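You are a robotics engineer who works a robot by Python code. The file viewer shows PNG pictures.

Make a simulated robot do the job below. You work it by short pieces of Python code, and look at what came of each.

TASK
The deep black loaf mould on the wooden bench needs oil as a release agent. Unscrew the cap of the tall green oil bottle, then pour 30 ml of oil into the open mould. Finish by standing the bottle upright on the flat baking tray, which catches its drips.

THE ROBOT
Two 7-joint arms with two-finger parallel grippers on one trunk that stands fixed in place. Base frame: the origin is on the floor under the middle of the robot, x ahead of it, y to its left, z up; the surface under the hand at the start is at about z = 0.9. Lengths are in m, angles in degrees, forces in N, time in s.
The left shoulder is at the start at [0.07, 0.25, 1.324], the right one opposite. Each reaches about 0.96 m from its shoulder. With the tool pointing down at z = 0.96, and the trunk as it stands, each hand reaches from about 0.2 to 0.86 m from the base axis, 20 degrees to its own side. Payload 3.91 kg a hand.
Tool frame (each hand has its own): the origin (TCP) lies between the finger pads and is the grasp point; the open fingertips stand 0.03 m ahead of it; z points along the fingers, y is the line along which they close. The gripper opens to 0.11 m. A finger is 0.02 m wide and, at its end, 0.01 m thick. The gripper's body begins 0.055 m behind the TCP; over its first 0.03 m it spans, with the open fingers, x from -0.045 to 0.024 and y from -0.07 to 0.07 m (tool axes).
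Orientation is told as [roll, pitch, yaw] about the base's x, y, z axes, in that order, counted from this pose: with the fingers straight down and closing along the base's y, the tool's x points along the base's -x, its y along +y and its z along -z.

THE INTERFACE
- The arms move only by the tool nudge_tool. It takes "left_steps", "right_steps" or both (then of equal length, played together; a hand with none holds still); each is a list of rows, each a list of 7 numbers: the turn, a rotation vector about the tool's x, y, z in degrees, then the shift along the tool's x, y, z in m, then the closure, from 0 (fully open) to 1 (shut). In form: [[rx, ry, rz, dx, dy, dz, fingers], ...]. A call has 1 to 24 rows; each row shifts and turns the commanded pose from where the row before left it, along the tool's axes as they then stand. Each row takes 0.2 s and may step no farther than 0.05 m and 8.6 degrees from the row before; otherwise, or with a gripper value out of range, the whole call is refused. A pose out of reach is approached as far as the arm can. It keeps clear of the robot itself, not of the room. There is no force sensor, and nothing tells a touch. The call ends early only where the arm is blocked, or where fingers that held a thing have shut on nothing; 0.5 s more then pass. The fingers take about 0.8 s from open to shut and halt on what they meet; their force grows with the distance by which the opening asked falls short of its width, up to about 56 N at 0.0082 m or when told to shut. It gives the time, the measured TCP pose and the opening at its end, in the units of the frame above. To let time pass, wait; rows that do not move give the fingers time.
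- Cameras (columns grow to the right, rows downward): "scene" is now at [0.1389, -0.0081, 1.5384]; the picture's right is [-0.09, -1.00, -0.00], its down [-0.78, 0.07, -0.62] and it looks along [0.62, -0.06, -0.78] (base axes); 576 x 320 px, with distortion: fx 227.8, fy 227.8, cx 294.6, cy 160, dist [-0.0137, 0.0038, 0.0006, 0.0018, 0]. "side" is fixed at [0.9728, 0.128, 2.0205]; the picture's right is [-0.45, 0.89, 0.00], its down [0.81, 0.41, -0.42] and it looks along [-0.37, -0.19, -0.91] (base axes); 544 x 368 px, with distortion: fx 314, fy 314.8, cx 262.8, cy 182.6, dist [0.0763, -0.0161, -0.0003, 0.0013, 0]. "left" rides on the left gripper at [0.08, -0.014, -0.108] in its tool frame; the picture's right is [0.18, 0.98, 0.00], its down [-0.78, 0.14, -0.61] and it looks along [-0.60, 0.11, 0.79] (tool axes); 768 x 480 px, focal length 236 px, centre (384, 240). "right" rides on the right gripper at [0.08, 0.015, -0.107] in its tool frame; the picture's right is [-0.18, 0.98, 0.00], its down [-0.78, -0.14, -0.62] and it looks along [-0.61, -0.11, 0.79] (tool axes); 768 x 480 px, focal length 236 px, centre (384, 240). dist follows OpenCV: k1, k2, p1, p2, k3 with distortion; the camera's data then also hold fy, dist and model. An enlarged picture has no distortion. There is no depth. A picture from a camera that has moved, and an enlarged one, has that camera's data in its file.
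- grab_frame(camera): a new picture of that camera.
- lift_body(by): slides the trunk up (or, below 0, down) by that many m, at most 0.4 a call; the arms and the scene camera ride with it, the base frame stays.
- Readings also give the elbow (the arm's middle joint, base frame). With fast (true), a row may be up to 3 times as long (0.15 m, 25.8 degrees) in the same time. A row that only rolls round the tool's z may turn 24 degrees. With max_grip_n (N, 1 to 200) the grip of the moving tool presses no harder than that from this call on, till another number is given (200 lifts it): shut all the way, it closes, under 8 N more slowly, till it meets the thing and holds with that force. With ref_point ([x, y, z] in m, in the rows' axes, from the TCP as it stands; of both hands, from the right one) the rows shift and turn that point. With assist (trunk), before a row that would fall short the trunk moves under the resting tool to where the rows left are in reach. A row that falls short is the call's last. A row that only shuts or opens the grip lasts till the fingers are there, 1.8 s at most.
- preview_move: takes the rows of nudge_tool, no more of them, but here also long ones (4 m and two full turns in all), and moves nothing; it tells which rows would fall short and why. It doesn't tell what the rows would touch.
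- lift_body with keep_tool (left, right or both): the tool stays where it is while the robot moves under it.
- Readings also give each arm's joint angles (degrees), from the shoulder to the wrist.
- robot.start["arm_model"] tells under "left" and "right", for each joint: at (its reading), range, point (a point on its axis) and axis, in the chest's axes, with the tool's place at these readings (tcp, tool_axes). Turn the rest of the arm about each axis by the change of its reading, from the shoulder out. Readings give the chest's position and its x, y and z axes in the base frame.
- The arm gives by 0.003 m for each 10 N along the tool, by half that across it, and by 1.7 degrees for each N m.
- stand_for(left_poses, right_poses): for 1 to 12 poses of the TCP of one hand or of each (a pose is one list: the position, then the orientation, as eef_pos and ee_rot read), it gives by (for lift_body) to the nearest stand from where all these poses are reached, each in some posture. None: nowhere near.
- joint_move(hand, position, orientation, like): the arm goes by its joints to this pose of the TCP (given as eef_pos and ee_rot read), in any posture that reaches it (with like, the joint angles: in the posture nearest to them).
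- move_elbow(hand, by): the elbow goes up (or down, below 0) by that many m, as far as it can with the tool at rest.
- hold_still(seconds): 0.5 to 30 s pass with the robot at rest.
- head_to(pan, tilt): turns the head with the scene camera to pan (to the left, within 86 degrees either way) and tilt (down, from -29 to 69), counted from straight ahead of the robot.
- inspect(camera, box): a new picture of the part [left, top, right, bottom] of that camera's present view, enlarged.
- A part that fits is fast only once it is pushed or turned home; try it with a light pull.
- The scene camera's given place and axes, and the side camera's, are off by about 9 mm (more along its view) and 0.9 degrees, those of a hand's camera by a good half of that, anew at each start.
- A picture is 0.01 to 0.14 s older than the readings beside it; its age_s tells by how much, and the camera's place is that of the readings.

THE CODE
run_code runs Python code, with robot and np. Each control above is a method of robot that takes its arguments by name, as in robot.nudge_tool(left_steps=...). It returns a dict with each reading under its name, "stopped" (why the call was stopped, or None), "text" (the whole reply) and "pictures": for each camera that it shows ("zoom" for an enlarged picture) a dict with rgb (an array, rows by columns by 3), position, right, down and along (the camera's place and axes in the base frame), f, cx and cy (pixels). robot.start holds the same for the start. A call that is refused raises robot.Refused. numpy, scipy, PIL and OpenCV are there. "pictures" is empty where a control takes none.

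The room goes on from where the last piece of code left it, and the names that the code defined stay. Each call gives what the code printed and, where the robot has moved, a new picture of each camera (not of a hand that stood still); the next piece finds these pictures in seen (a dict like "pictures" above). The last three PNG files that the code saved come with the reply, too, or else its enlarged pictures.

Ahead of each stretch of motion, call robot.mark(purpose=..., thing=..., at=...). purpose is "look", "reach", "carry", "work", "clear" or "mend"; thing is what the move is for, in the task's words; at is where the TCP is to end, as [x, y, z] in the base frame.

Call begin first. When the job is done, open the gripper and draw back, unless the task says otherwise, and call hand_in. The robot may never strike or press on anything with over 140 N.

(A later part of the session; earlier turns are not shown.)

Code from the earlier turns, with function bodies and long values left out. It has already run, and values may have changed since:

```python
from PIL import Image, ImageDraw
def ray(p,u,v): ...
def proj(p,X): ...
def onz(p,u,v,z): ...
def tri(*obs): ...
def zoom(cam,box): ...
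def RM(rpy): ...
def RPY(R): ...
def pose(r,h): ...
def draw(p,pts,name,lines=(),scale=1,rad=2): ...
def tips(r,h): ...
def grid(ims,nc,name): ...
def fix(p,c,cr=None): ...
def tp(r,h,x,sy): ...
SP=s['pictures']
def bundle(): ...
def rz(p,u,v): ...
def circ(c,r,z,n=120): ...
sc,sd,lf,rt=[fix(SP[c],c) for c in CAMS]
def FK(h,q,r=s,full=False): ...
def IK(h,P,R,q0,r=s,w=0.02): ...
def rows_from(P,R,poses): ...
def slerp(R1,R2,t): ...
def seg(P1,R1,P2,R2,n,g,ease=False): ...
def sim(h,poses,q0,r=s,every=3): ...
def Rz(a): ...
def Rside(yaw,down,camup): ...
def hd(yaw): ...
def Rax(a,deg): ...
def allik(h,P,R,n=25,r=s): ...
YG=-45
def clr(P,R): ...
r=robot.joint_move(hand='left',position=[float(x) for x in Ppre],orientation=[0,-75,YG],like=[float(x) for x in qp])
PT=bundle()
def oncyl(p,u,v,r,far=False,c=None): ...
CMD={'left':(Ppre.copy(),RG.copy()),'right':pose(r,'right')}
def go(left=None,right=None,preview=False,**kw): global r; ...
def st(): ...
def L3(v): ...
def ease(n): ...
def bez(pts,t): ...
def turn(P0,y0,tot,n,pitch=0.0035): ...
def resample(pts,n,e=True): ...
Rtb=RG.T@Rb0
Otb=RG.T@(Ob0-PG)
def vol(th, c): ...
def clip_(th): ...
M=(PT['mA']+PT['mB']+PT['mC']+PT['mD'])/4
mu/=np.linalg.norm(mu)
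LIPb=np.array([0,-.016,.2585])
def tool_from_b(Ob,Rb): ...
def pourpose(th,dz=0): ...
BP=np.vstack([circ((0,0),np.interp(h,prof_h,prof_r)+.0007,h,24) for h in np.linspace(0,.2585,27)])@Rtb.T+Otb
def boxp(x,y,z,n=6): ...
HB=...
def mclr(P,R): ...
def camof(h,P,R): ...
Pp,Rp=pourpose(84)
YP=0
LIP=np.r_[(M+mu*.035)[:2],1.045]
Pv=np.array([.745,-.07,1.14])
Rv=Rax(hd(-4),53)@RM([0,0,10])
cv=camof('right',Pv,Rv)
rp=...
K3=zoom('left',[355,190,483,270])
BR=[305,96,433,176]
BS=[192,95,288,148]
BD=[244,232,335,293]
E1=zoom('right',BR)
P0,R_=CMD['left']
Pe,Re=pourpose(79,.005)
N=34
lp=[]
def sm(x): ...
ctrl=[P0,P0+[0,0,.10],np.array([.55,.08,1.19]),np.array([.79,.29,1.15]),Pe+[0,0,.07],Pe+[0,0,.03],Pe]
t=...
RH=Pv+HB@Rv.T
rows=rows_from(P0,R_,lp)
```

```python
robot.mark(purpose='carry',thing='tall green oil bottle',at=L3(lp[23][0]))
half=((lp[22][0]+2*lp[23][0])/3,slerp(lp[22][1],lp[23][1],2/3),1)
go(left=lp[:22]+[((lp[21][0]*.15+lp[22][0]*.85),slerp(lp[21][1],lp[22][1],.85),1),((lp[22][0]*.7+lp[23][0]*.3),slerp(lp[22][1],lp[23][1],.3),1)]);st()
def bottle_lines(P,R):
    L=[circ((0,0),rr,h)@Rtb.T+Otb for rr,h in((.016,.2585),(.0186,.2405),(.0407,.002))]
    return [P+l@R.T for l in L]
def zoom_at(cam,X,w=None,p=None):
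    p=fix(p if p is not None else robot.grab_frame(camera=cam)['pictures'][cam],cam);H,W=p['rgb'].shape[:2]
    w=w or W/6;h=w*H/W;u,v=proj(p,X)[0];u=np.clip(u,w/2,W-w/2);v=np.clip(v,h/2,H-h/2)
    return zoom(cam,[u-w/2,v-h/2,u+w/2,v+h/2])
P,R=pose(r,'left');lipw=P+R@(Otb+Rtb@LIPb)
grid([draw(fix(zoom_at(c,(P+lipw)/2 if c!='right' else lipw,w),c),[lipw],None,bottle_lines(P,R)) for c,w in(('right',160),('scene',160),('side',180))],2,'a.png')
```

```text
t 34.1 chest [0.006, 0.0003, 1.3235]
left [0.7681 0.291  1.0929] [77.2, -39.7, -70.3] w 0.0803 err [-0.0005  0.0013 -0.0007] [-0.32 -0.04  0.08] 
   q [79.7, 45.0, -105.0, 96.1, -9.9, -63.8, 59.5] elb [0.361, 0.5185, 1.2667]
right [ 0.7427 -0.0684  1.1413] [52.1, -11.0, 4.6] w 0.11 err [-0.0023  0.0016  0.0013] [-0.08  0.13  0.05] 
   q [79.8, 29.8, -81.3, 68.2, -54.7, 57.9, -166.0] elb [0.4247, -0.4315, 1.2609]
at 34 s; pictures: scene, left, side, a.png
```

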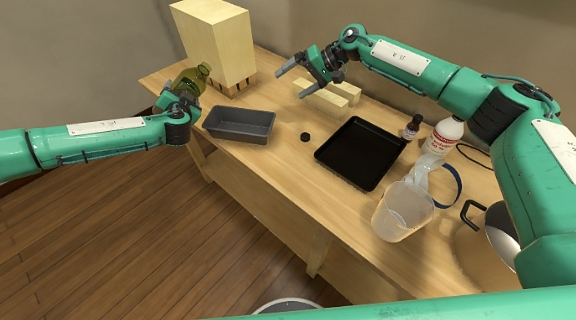

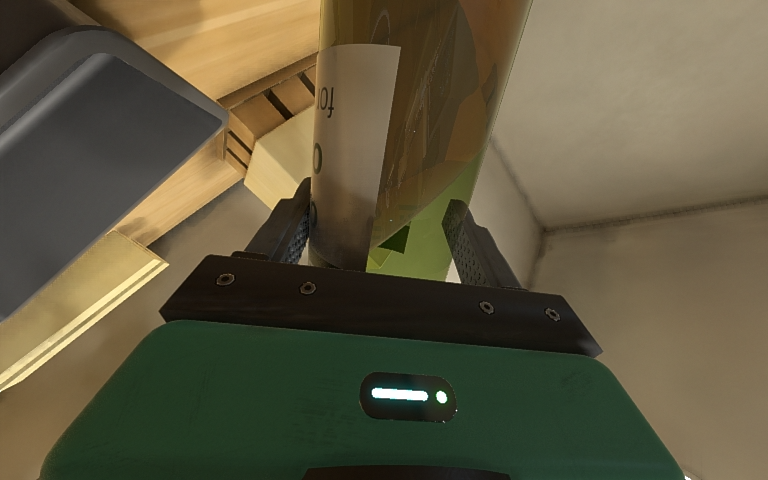

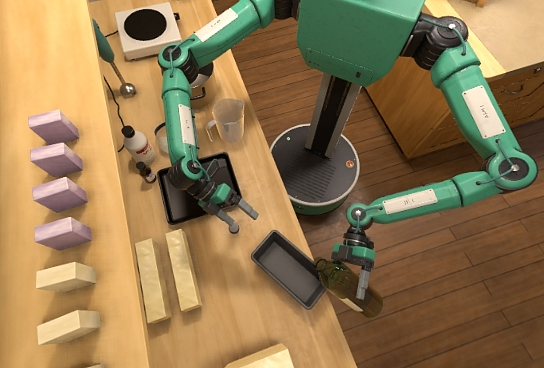

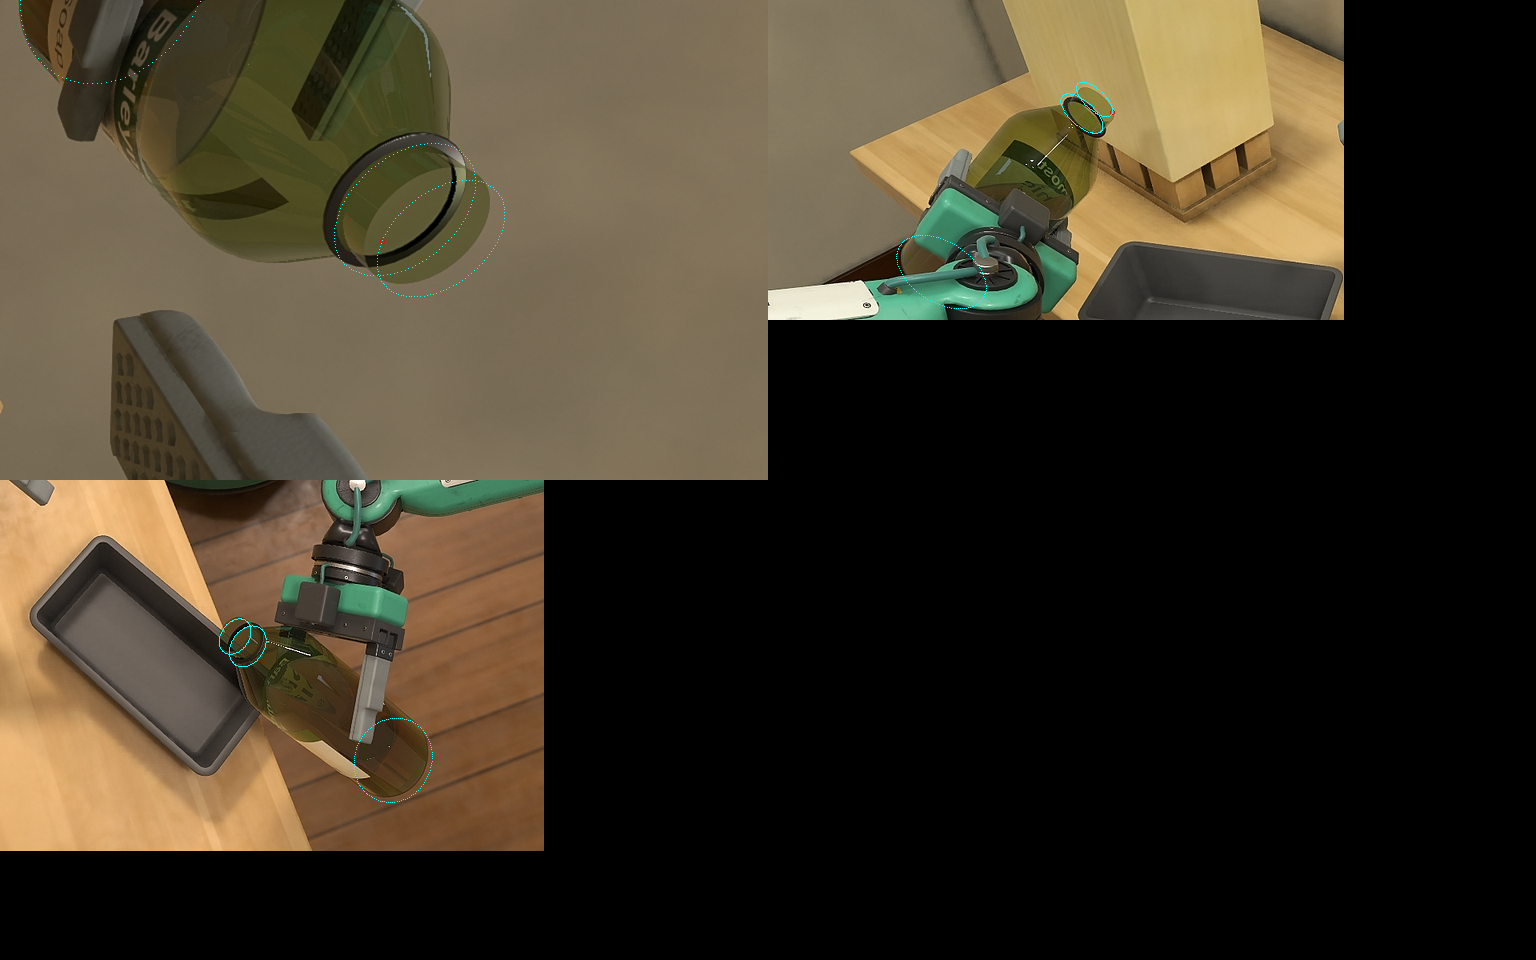

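```python
r5=r;N0=robot.grab_frame(camera='left')['pictures']['left'];N1=zoom('left',[340,145,520,258])
P0,R_=CMD['left'];Pe,Re=pourpose(80,.005)
n=12;lp2=[]
for i in range(n):
    t=(i+1)/n;t=1-(1-t)**1.7 if i>0 else .09
    lp2.append((bez([P0,np.array([.778,.303,1.07]),Pe],t),slerp(R_,Re,t),1))
print([mclr(P,R) for P,R,g in lp2][-3:])
robot.mark(purpose='work',thing='oil into the loaf mould',at=L3(pourpose(85)[0]))
go(left=lp2);st()
P,R=pose(r,'left');lipw=P+R@(Otb+Rtb@LIPb);print(lipw)
O1=zoom_at('right',lipw);O2=zoom_at('scene',lipw);O3=zoom_at('side',(P+lipw)/2,110)
grid([draw(fix(o,c),[lipw],None) for o,c in((O1,'right'),(O2,'scene'),(O3,'side'))],2,'a.png')
```

```text
[array([0.038, 0.011]), array([0.036, 0.01 ]), array([0.035, 0.009])]
t 37.3 chest [0.0061, 0.0003, 1.323]
left [0.7787 0.3025 1.0405] [87.3, -9.9, -74.9] w 0.0803 err [ 0.001  -0.0007 -0.0014] [-0.26  0.02 -0.14] 
   q [78.4, 39.6, -114.2, 87.5, -19.4, -69.2, 43.0] elb [0.3816, 0.4901, 1.2522]
right [ 0.7428 -0.0683  1.1413] [52.1, -11.0, 4.6] w 0.11 err [-0.0022  0.0017  0.0013] [-0.08  0.13  0.05] 
   q [79.8, 29.8, -81.3, 68.2, -54.7, 57.9, -166.0] elb [0.4247, -0.4315, 1.2609]
[0.7852 0.1643 1.0492]
at 38 s; pictures: scene, left, side, a.png
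```

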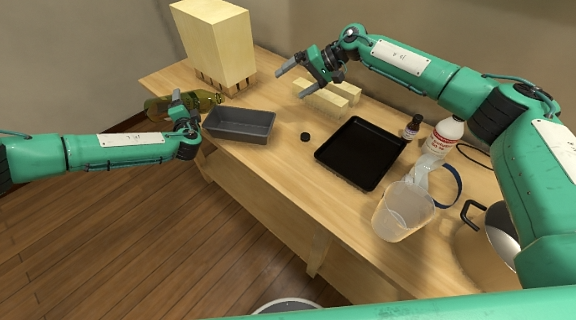

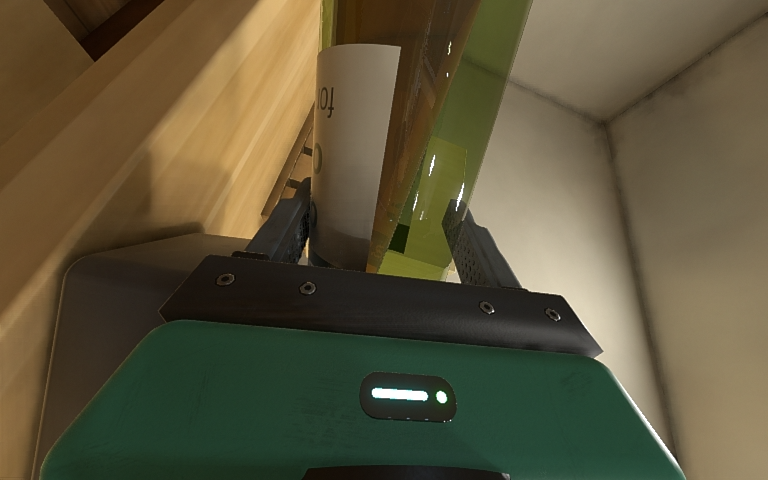

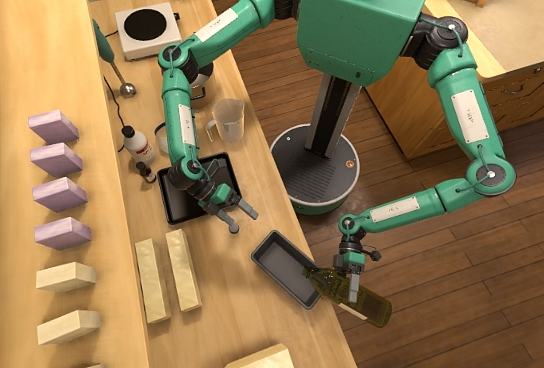

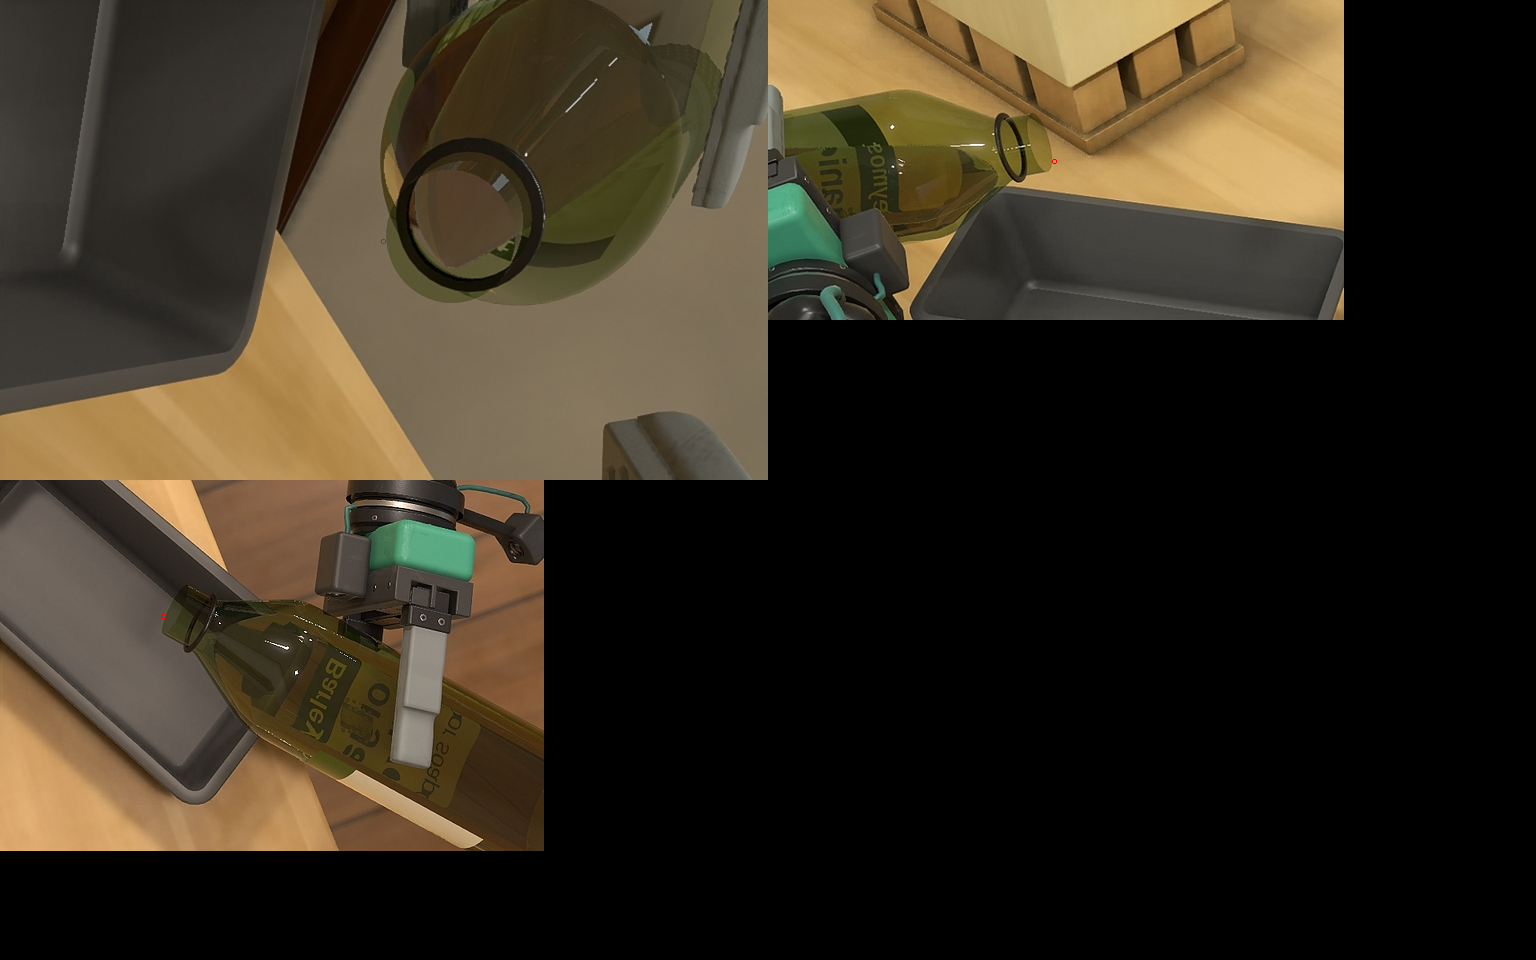

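```python
r6=r
BL=[230,35,614,275]
Q0=robot.grab_frame(camera='left');print(Q0.get('clock'),Q0.keys());Q0=Q0['pictures']['left']
Q1=zoom('left',BL);Q2=zoom('left',[335,197,463,277]);Q3=zoom('left',[385,35,513,115])
draw(Q1,[],'a.png',scale=2);grid([draw(Q3,[],None),draw(Q2,[],None),draw(N1,[],None),draw(K3,[],None)],2,'b.png')
print(Q1['f'],Q1['cx'],Q1['cy'])
```

```text
None dict_keys(['stopped', 'text', 'taken', 'pictures'])
472.5 308.0 410.0
at 38 s; pictures: a.png, b.png
```

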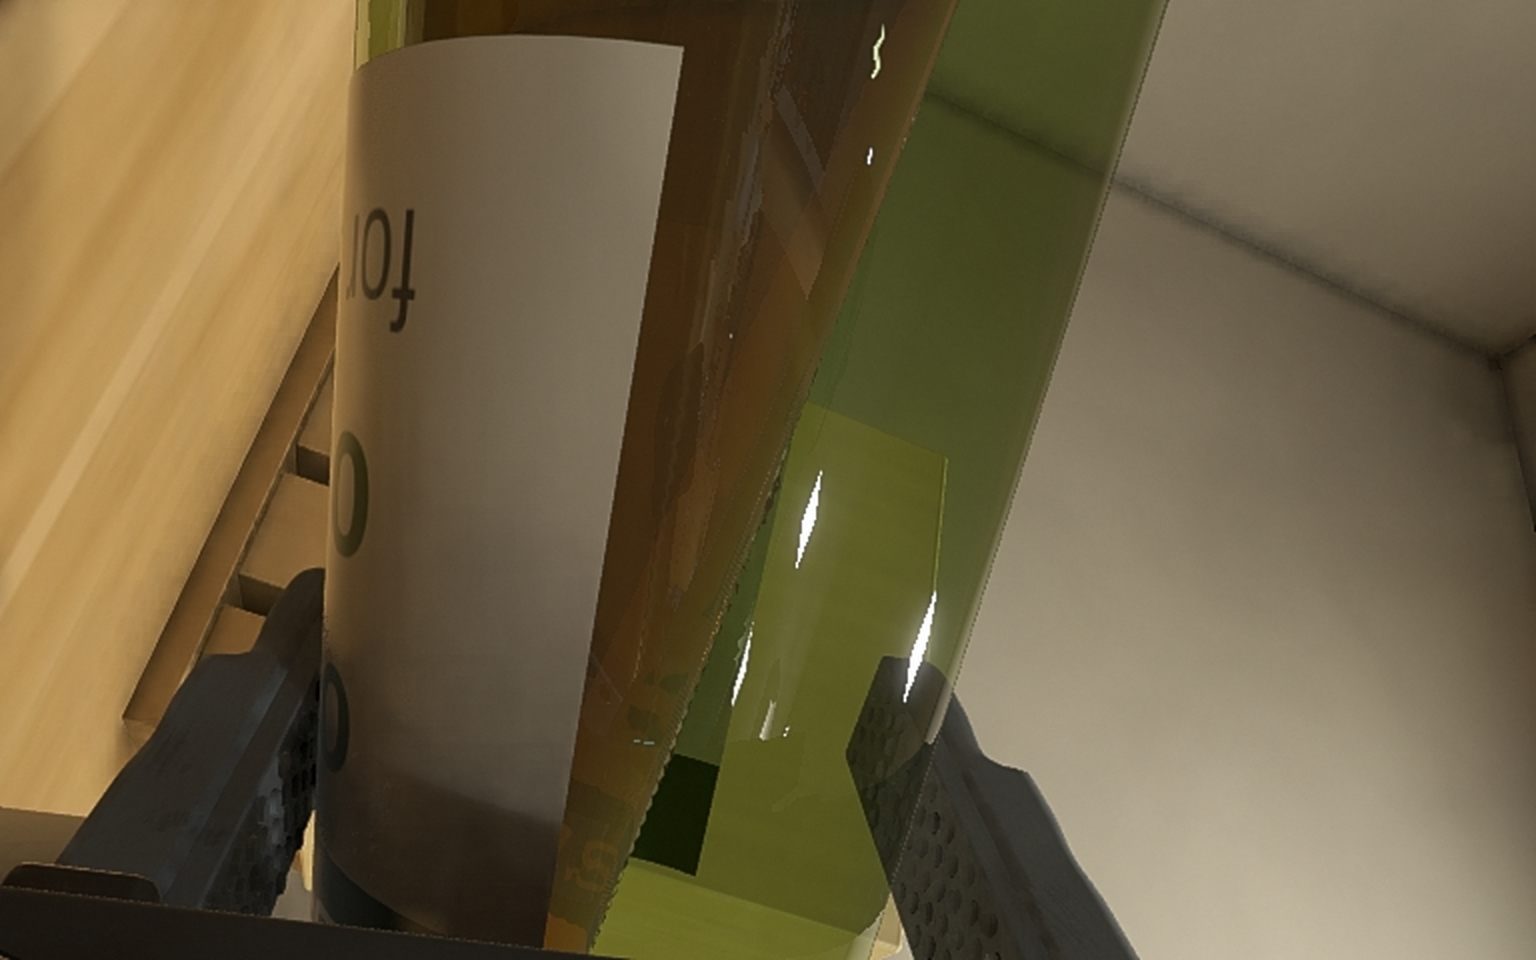

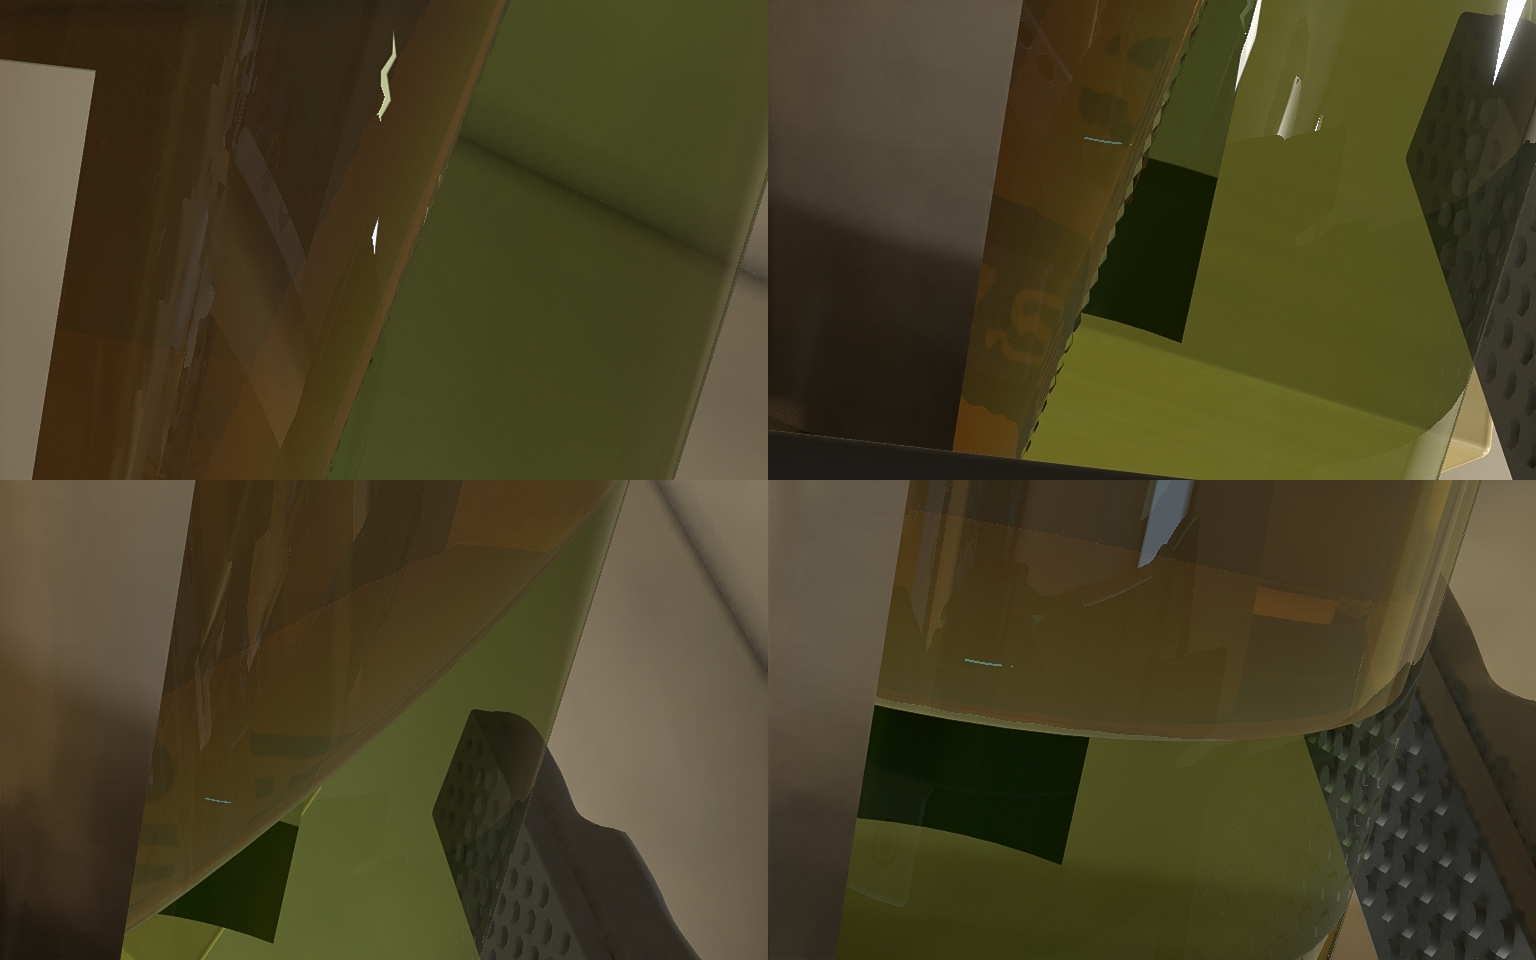

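```python
import time
from scipy.ndimage import gaussian_filter
cb=camof('left',*tool_from_b(np.zeros(3),np.eye(3)));print(cb['position'])
def inb(p):
    q=dict(p)
    for k in('position','right','down','along'): q[k]=cb[k]
    return q
def rays(p,uv):
    uv=np.array(uv,float);d=np.outer((uv[:,0]-p['cx'])/p['f'],p['right'])+np.outer((uv[:,1]-p['cy'])/p['f'],p['down'])+p['along']
    return d/np.linalg.norm(d,axis=1)[:,None]
def silh(p,uv):
    o=p['position'];d=rays(p,uv);t=-(d[:,:2]@o[:2])/np.sum(d[:,:2]**2,1);X=o+t[:,None]*d
    return np.c_[np.linalg.norm(X[:,:2],axis=1)*np.sign(X[:,1]),X[:,2]]
SIL=np.array([(355,10),(343,200),(333,370),(323,560),(1166,5),(1105,200),(1040,405),(972,620)])/2
print(silh(inb(Q1),SIL))
def cyl(p,uv,rr=.040):
    o=p['position'];d=rays(p,uv);a=np.sum(d[:,:2]**2,1);b=d[:,:2]@o[:2];c=o[:2]@o[:2]-rr*rr
    t=(-b-np.sqrt(np.maximum(b*b-a*c,0)))/a;return o+t[:,None]*d
def edge(p):
    im=gaussian_filter(p['rgb'].astype(float),(1,.7,0));ch=(im[...,0]-im[...,1])/(im[...,0]+im[...,1]+20)
    out=[]
    for v in range(4,466,3):
        u0=int(341-(v-24)*.1545)+2;u1=int(u0+150-v*.17);row=ch[v,u0:u1]
        sgn=np.clip((row-.05)/.04,-1,1);k=int(np.argmax(np.cumsum(sgn)))
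        if k<2 or k>len(row)-4: continue
        a,b=row[k],row[k+1];out.append((u0+k+.5+np.clip((a-.05)/max(a-b,1e-6),0,1),v+.5))
    return np.array(out)
def meas(p,show=None):
    uv=edge(p);X=cyl(inb(p),uv);A=np.c_[np.ones(len(X)),X[:,2]-.112];w=np.ones(len(X))
    for k in range(15):
        co=np.linalg.lstsq(A*w[:,None],X[:,1]*w,rcond=None)[0];e=X[:,1]-A@co;w=1/np.sqrt(1+(e/max(.00015,.002*.6**k))**2)
    th=np.degrees(np.arctan2(1,-co[1]));t=np.radians(th);c=.112*np.cos(t)+co[0]*np.sin(t)
    if show:
        im=Image.fromarray(p['rgb']).resize((1536,960));d=ImageDraw.Draw(im)
        for u,v in uv*2: d.ellipse([u-1,v-1,u+1,v+1],fill=(0,255,255))
        im.save(show)
    return dict(V=round(vol(th,c),1),th=round(float(th),2),y=round(float(co[0])*1e3,3),head=round(float(c-clip_(th))*1e3,2),mad=round(float(np.median(np.abs(e)))*1e3,3),n=int((np.abs(e)<.0004).sum()),h=L3([X[:,2].min(),X[:,2].max()]))
t0=time.time();print(meas(Q1,'a.png'),time.time()-t0)
for i in range(5):
    z=robot.inspect(camera='left',box=BL);print(z.get('taken'),meas(z['pictures']['zoom']))
print(z['text'])
```

```text
[-0.1261 -0.0126  0.0764]
[[-0.04    0.0442]
 [-0.0404  0.0603]
 [-0.0407  0.0766]
 [-0.041   0.0973]
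 [ 0.0405  0.033 ]
 [ 0.0405  0.0487]
 [ 0.0403  0.0678]
 [ 0.0402  0.0913]]
{'V': 518.8, 'th': 79.59, 'y': -0.916, 'head': -12.33, 'mad': 0.106, 'n': 139, 'h': [0.0446, 0.1252]} 0.3928260803222656
None {'V': 518.3, 'th': 79.56, 'y': -0.949, 'head': -12.44, 'mad': 0.116, 'n': 140, 'h': [0.0446, 0.1252]}
None {'V': 518.6, 'th': 79.57, 'y': -0.929, 'head': -12.38, 'mad': 0.116, 'n': 136, 'h': [0.0446, 0.1252]}
None {'V': 519.0, 'th': 79.6, 'y': -0.902, 'head': -12.28, 'mad': 0.108, 'n': 137, 'h': [0.0446, 0.1252]}
None {'V': 518.3, 'th': 79.56, 'y': -0.947, 'head': -12.43, 'mad': 0.123, 'n': 135, 'h': [0.0446, 0.1252]}
None {'V': 518.7, 'th': 79.58, 'y': -0.925, 'head': -12.35, 'mad': 0.112, 'n': 143, 'h': [0.0446, 0.1251]}
2.00 times; it has an f, cx and cy of its own
at 38 s; pictures: a.png
```

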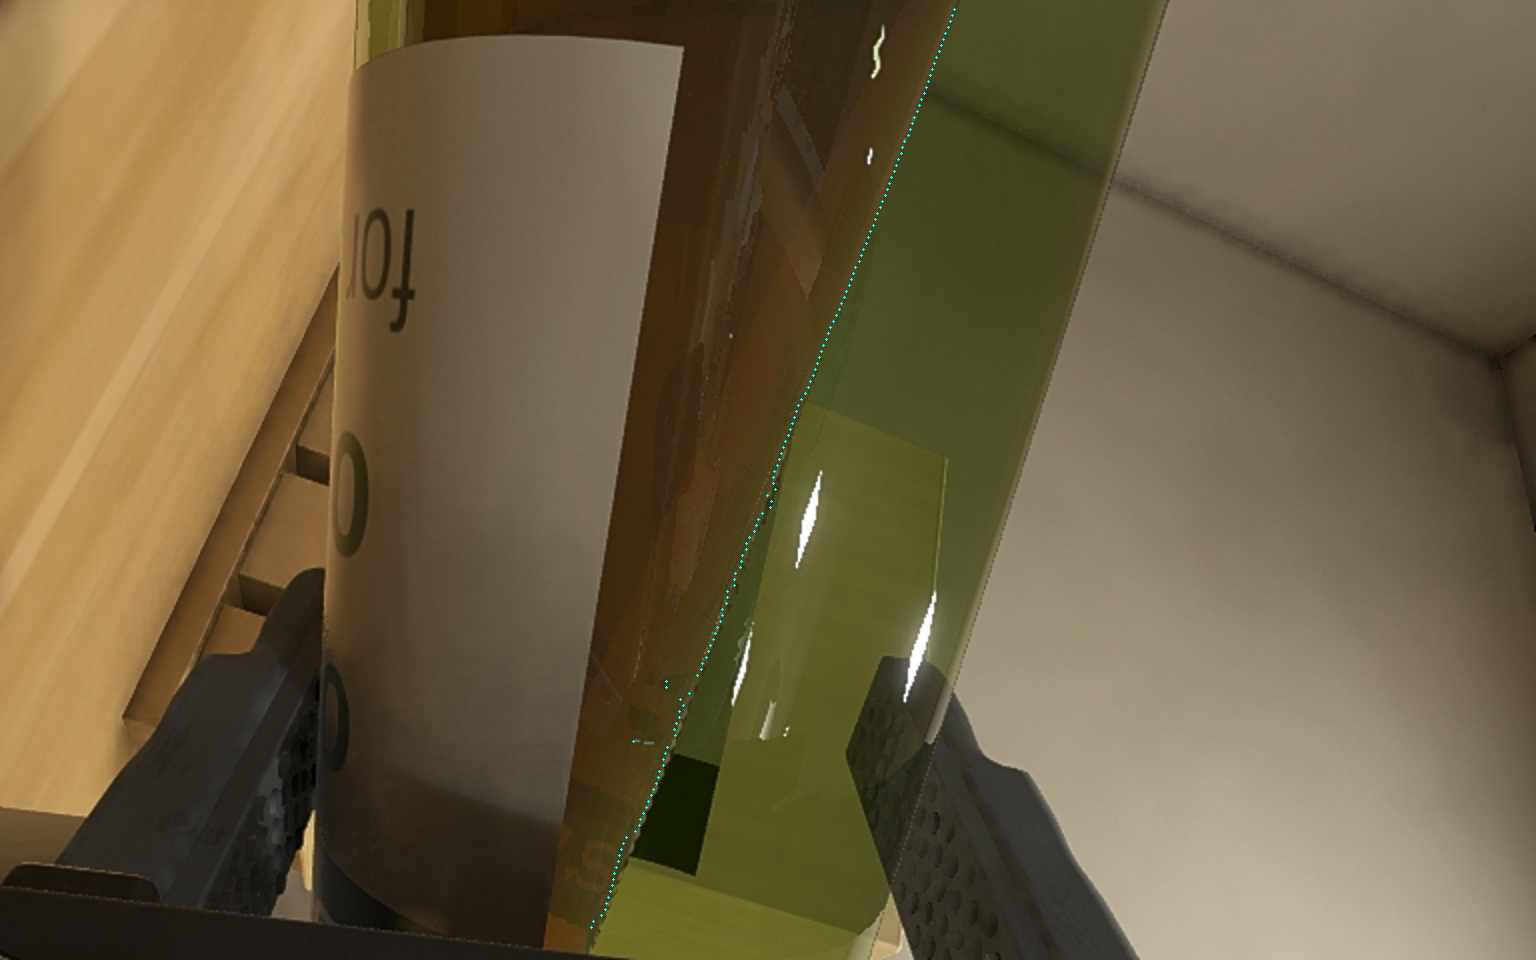

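```python
TH=80;DZ=.005
def tilt(th2,n,dz2=None,e=True):
    global TH,DZ
    dz2=DZ if dz2 is None else dz2
    ts=ease(n) if e else np.arange(1,n+1)/n
    go(left=[(*pourpose(TH+(th2-TH)*t,DZ+(dz2-DZ)*t),1) for t in ts]);TH,DZ=th2,dz2
def tl(r):
    Rb=pose(r,'left')[1]@Rtb;return round(np.degrees(np.arccos(Rb[2,2])),2),round(np.degrees(np.arcsin(Rb[2,0])),2)
print(tl(r))
tilt(83.5,4,0.);print(r['clock'],tl(r))
for i in range(5):
    t0=time.time();Q4=zoom('left',BL);t1=time.time();print(meas(Q4),round(t1-t0,2),round(time.time()-t1,2))
meas(Q4,'a.png')
BR2=[335,95,463,175]
O4=zoom('right',BR2);draw(O4,[],'b.png',scale=2)
```

```text
(np.float64(79.74), np.float64(-0.02))
38.9 (np.float64(83.26), np.float64(-0.05))
{'V': 516.7, 'th': 83.71, 'y': -0.861, 'head': -1.69, 'mad': 0.107, 'n': 138, 'h': [0.0461, 0.1249]} 2.71 0.03
{'V': 531.1, 'th': 83.67, 'y': -0.025, 'head': -0.97, 'mad': 0.061, 'n': 142, 'h': [0.0456, 0.1247]} 3.07 0.03
{'V': 514.1, 'th': 83.16, 'y': -1.022, 'head': -3.28, 'mad': 0.074, 'n': 132, 'h': [0.0461, 0.125]} 3.29 0.03
{'V': 526.3, 'th': 82.75, 'y': -0.315, 'head': -3.62, 'mad': 0.1, 'n': 142, 'h': [0.0455, 0.1248]} 2.91 0.03
{'V': 522.7, 'th': 83.04, 'y': -0.518, 'head': -3.09, 'mad': 0.091, 'n': 136, 'h': [0.0459, 0.1249]} 3.07 0.03
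at 40 s; pictures: scene, left, side, a.png, b.png
```

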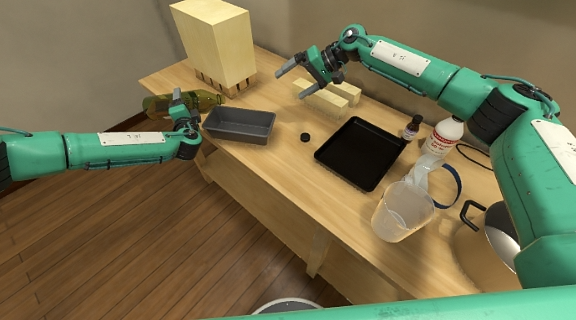

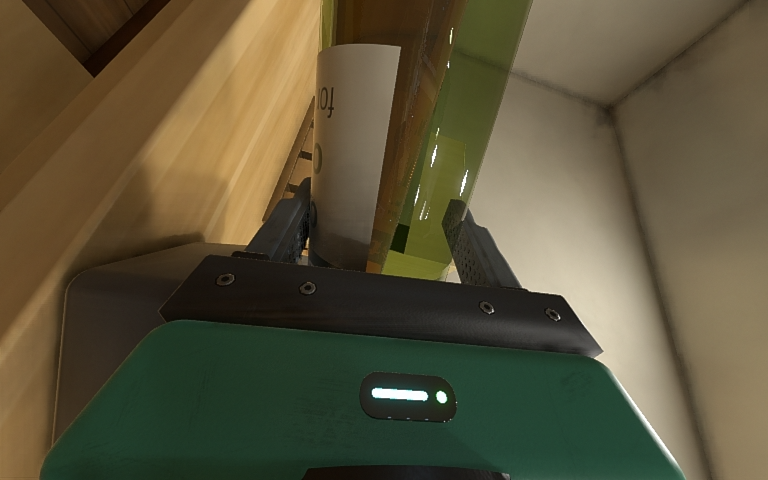

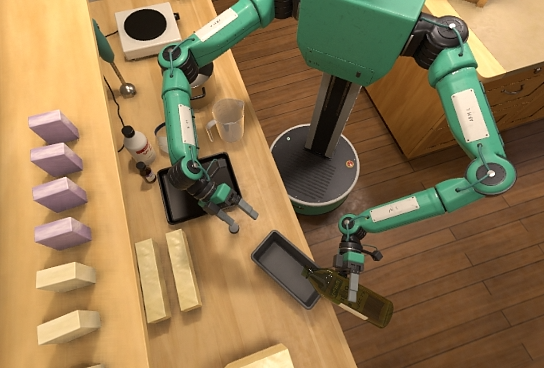

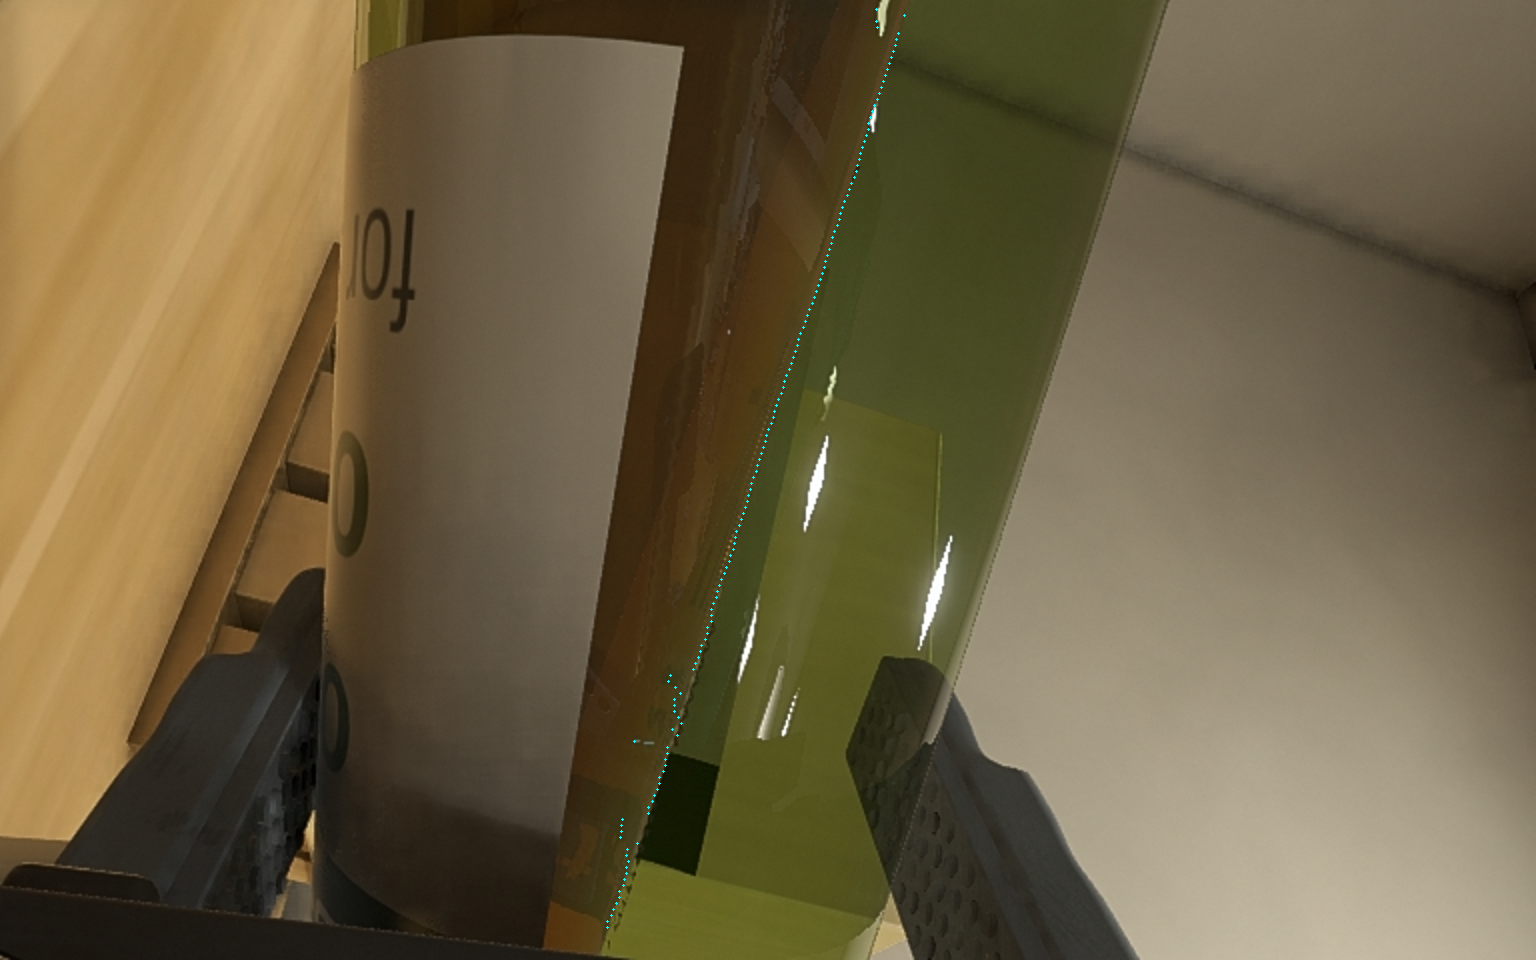

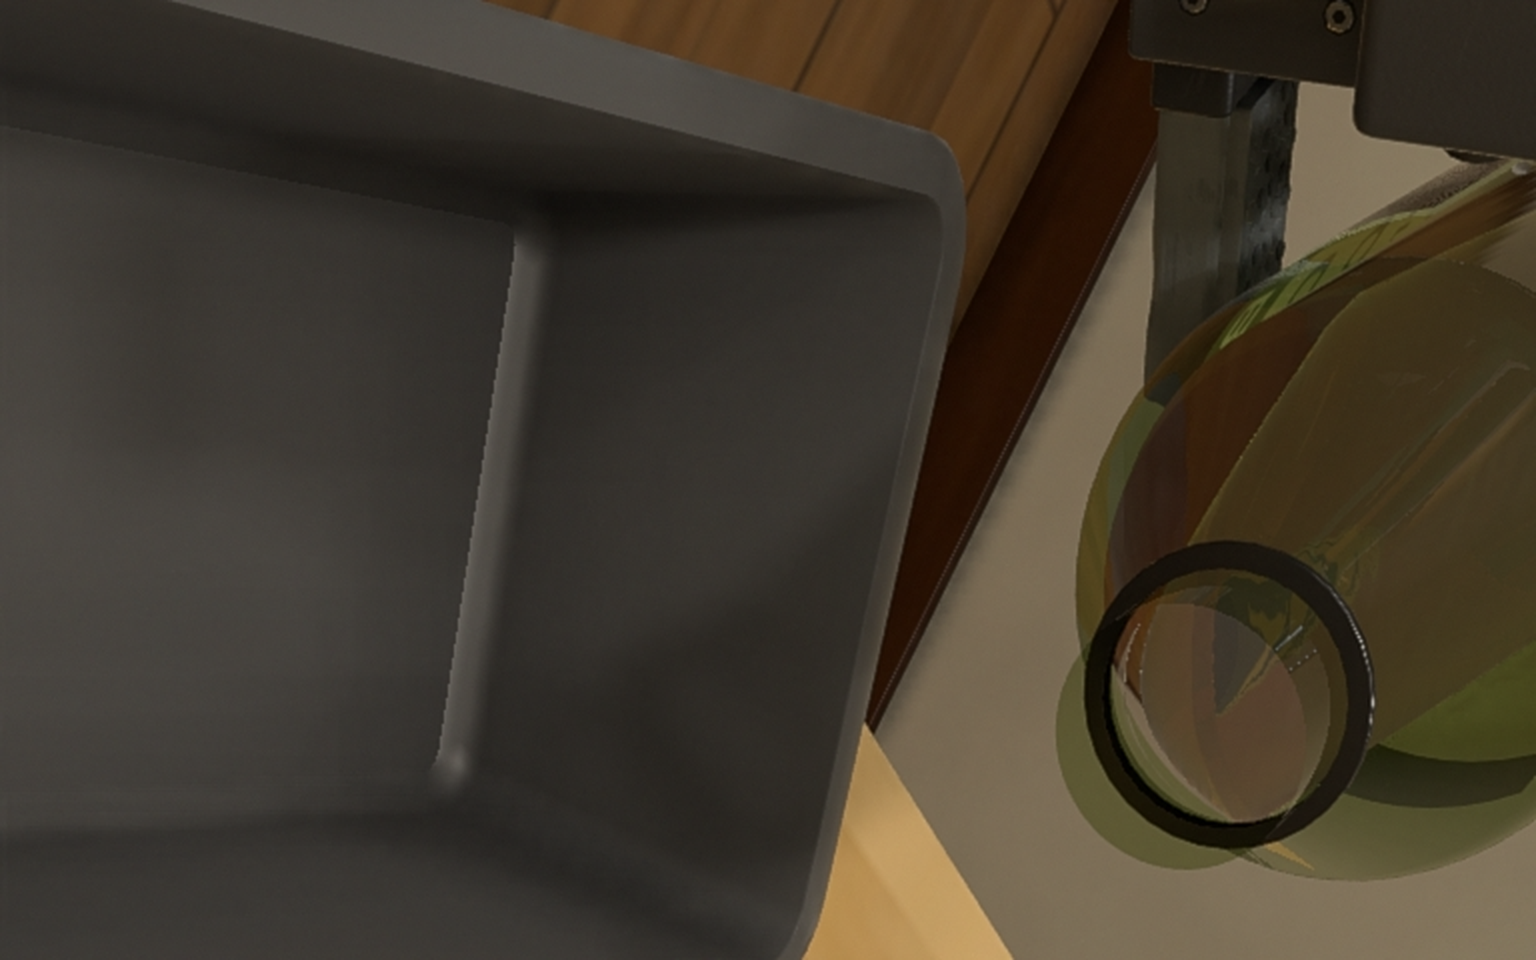

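```python
base=[]
for i in range(8):
    Q4=zoom('left',BL);m=meas(Q4);base.append((Q4,m));print(m,Q4['age_s'])
O4=zoom('right',BR2);O5=zoom('scene',BS);O6=zoom('side',BD);O7=zoom('right',BR)
grid([draw(o,[],None) for o in(O5,O6)],2,'a.png')
```

```text
{'V': 526.3, 'th': 83.22, 'y': -0.303, 'head': -2.39, 'mad': 0.085, 'n': 135, 'h': [0.0456, 0.1248]} 0.095
{'V': 526.4, 'th': 83.22, 'y': -0.301, 'head': -2.4, 'mad': 0.09, 'n': 135, 'h': [0.0456, 0.1248]} 0.095
{'V': 526.6, 'th': 83.24, 'y': -0.286, 'head': -2.33, 'mad': 0.088, 'n': 132, 'h': [0.0456, 0.1248]} 0.095
{'V': 526.6, 'th': 83.24, 'y': -0.286, 'head': -2.34, 'mad': 0.086, 'n': 133, 'h': [0.0461, 0.1249]} 0.095
{'V': 526.2, 'th': 83.21, 'y': -0.31, 'head': -2.43, 'mad': 0.087, 'n': 134, 'h': [0.0461, 0.1249]} 0.095
{'V': 526.4, 'th': 83.23, 'y': -0.297, 'head': -2.38, 'mad': 0.084, 'n': 133, 'h': [0.0456, 0.1248]} 0.095
{'V': 526.3, 'th': 83.22, 'y': -0.306, 'head': -2.41, 'mad': 0.091, 'n': 133, 'h': [0.0456, 0.1248]} 0.095
{'V': 526.5, 'th': 83.23, 'y': -0.295, 'head': -2.38, 'mad': 0.086, 'n': 134, 'h': [0.0456, 0.1248]} 0.095
at 40 s; pictures: a.png
```

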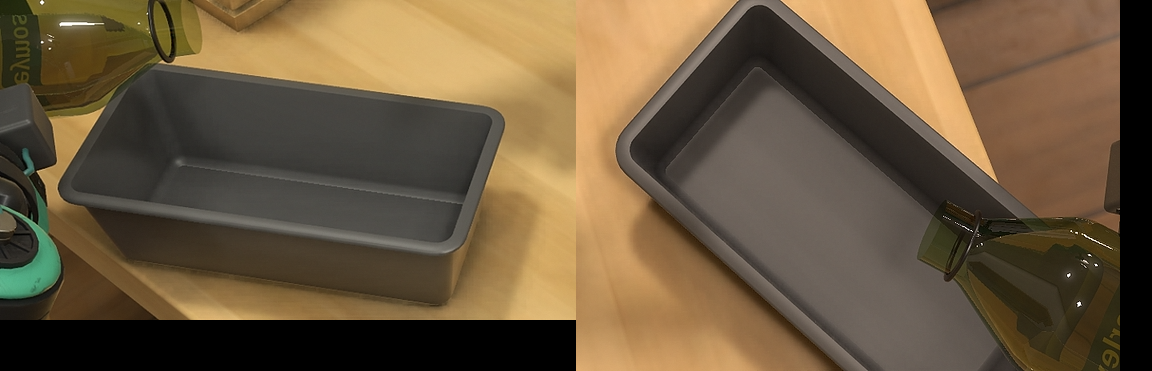

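```python
base=[]
for w in(1.5,.5):
    r=robot.hold_still(seconds=w);print(r['clock'],tl(r))
    for i in range(2):
        Q4=zoom('left',BL);m=meas(Q4);base.append((Q4,m));print(m,Q4['age_s'])
O4=zoom('right',BR2);O5=zoom('scene',BS);O6=zoom('side',BD);O7=zoom('right',BR)
Q5=zoom('left',[335,197,463,277]);Q6=zoom('left',[385,35,513,115])
grid([draw(o,[],None) for o in(Q5,Q6)],2,'a.png')
```

```text
41.4 (np.float64(83.26), np.float64(-0.05))
{'V': 525.9, 'th': 83.23, 'y': -0.328, 'head': -2.39, 'mad': 0.083, 'n': 135, 'h': [0.0461, 0.1249]} 0.089
{'V': 525.7, 'th': 83.22, 'y': -0.341, 'head': -2.45, 'mad': 0.081, 'n': 135, 'h': [0.0461, 0.1249]} 0.089
41.9 (np.float64(83.26), np.float64(-0.05))
{'V': 525.5, 'th': 83.21, 'y': -0.354, 'head': -2.48, 'mad': 0.081, 'n': 136, 'h': [0.0461, 0.1249]} 0.097
{'V': 525.5, 'th': 83.21, 'y': -0.353, 'head': -2.47, 'mad': 0.085, 'n': 135, 'h': [0.0461, 0.1249]} 0.097
at 42 s; pictures: scene, side, a.png
```

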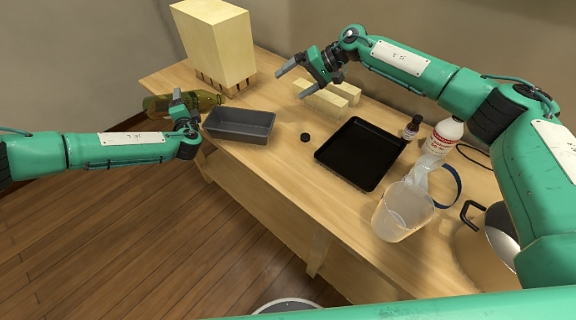

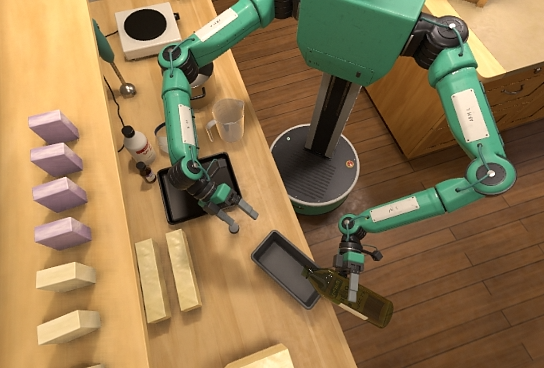

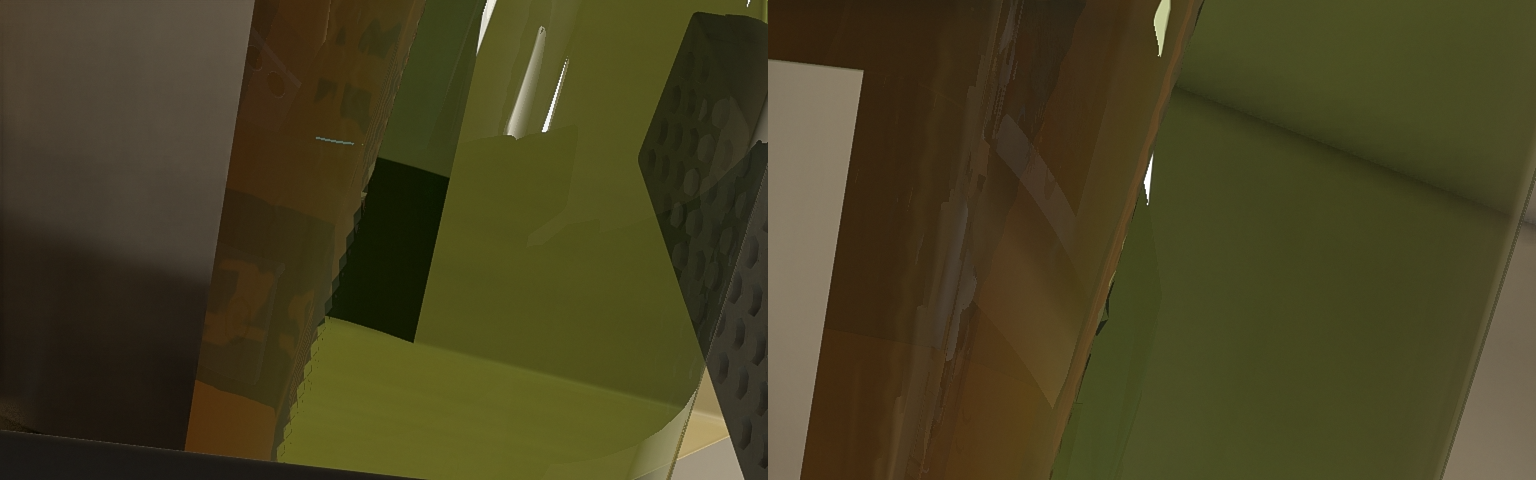

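```python
VB=526.3;LOG=[];done=False
def watch(tmin,tmax=20):
    global r,done
    t0=r['clock'];k0=len(LOG)
    while True:
        q=zoom('left',BL);m=meas(q);t=r['clock']
        LOG.append(dict(t=t,m=m,q=q,TH=TH));lost=VB-m['V']
        last=LOG[max(k0,len(LOG)-4):]
        rate=-np.polyfit([l['t'] for l in last],[l['m']['V'] for l in last],1)[0] if len(last)>1 else 0
        print(t,TH,tl(r)[0],'lost',round(lost,1),'rate',round(rate,2),m['th'],m['head'],m['n'])
        if lost+max(rate,0)*0.9>=29.5 or m['n']<60:
            tilt(83.5,3);done=True;print('tilted back',r['clock']);break
        LOG[-1]['o']=zoom('right',BR2)
        if t-t0>=tmin and lost+max(rate,0)*4.5<26: break
        if t-t0>=tmax: break
        r=robot.hold_still(seconds=.5)
tilt(85.1,6);watch(3)
os_=[l['o'] for l in LOG if 'o' in l]
grid([draw(os_[i],[],None) for i in np.linspace(0,len(os_)-1,4).astype(int)],2,'a.png')
meas(LOG[-1]['q'],'b.png')
```

```text
43.4 85.1 85.05 lost -2.1 rate 0 84.65 1.36 139
44.3 85.1 85.08 lost 0.8 rate 3.22 84.66 1.22 128
44.8 85.1 85.08 lost 0.2 rate 1.83 84.66 1.27 132
45.3 85.1 85.08 lost 0.2 rate 1.18 84.66 1.26 129
45.8 85.1 85.08 lost 0.6 rate -0.12 84.64 1.2 131
46.3 85.1 85.08 lost 0.0 rate -0.04 84.68 1.33 126
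46.8 85.1 85.08 lost 0.6 rate 0.12 84.65 1.21 130
at 47 s; pictures: scene, left, side, a.png, b.png
```

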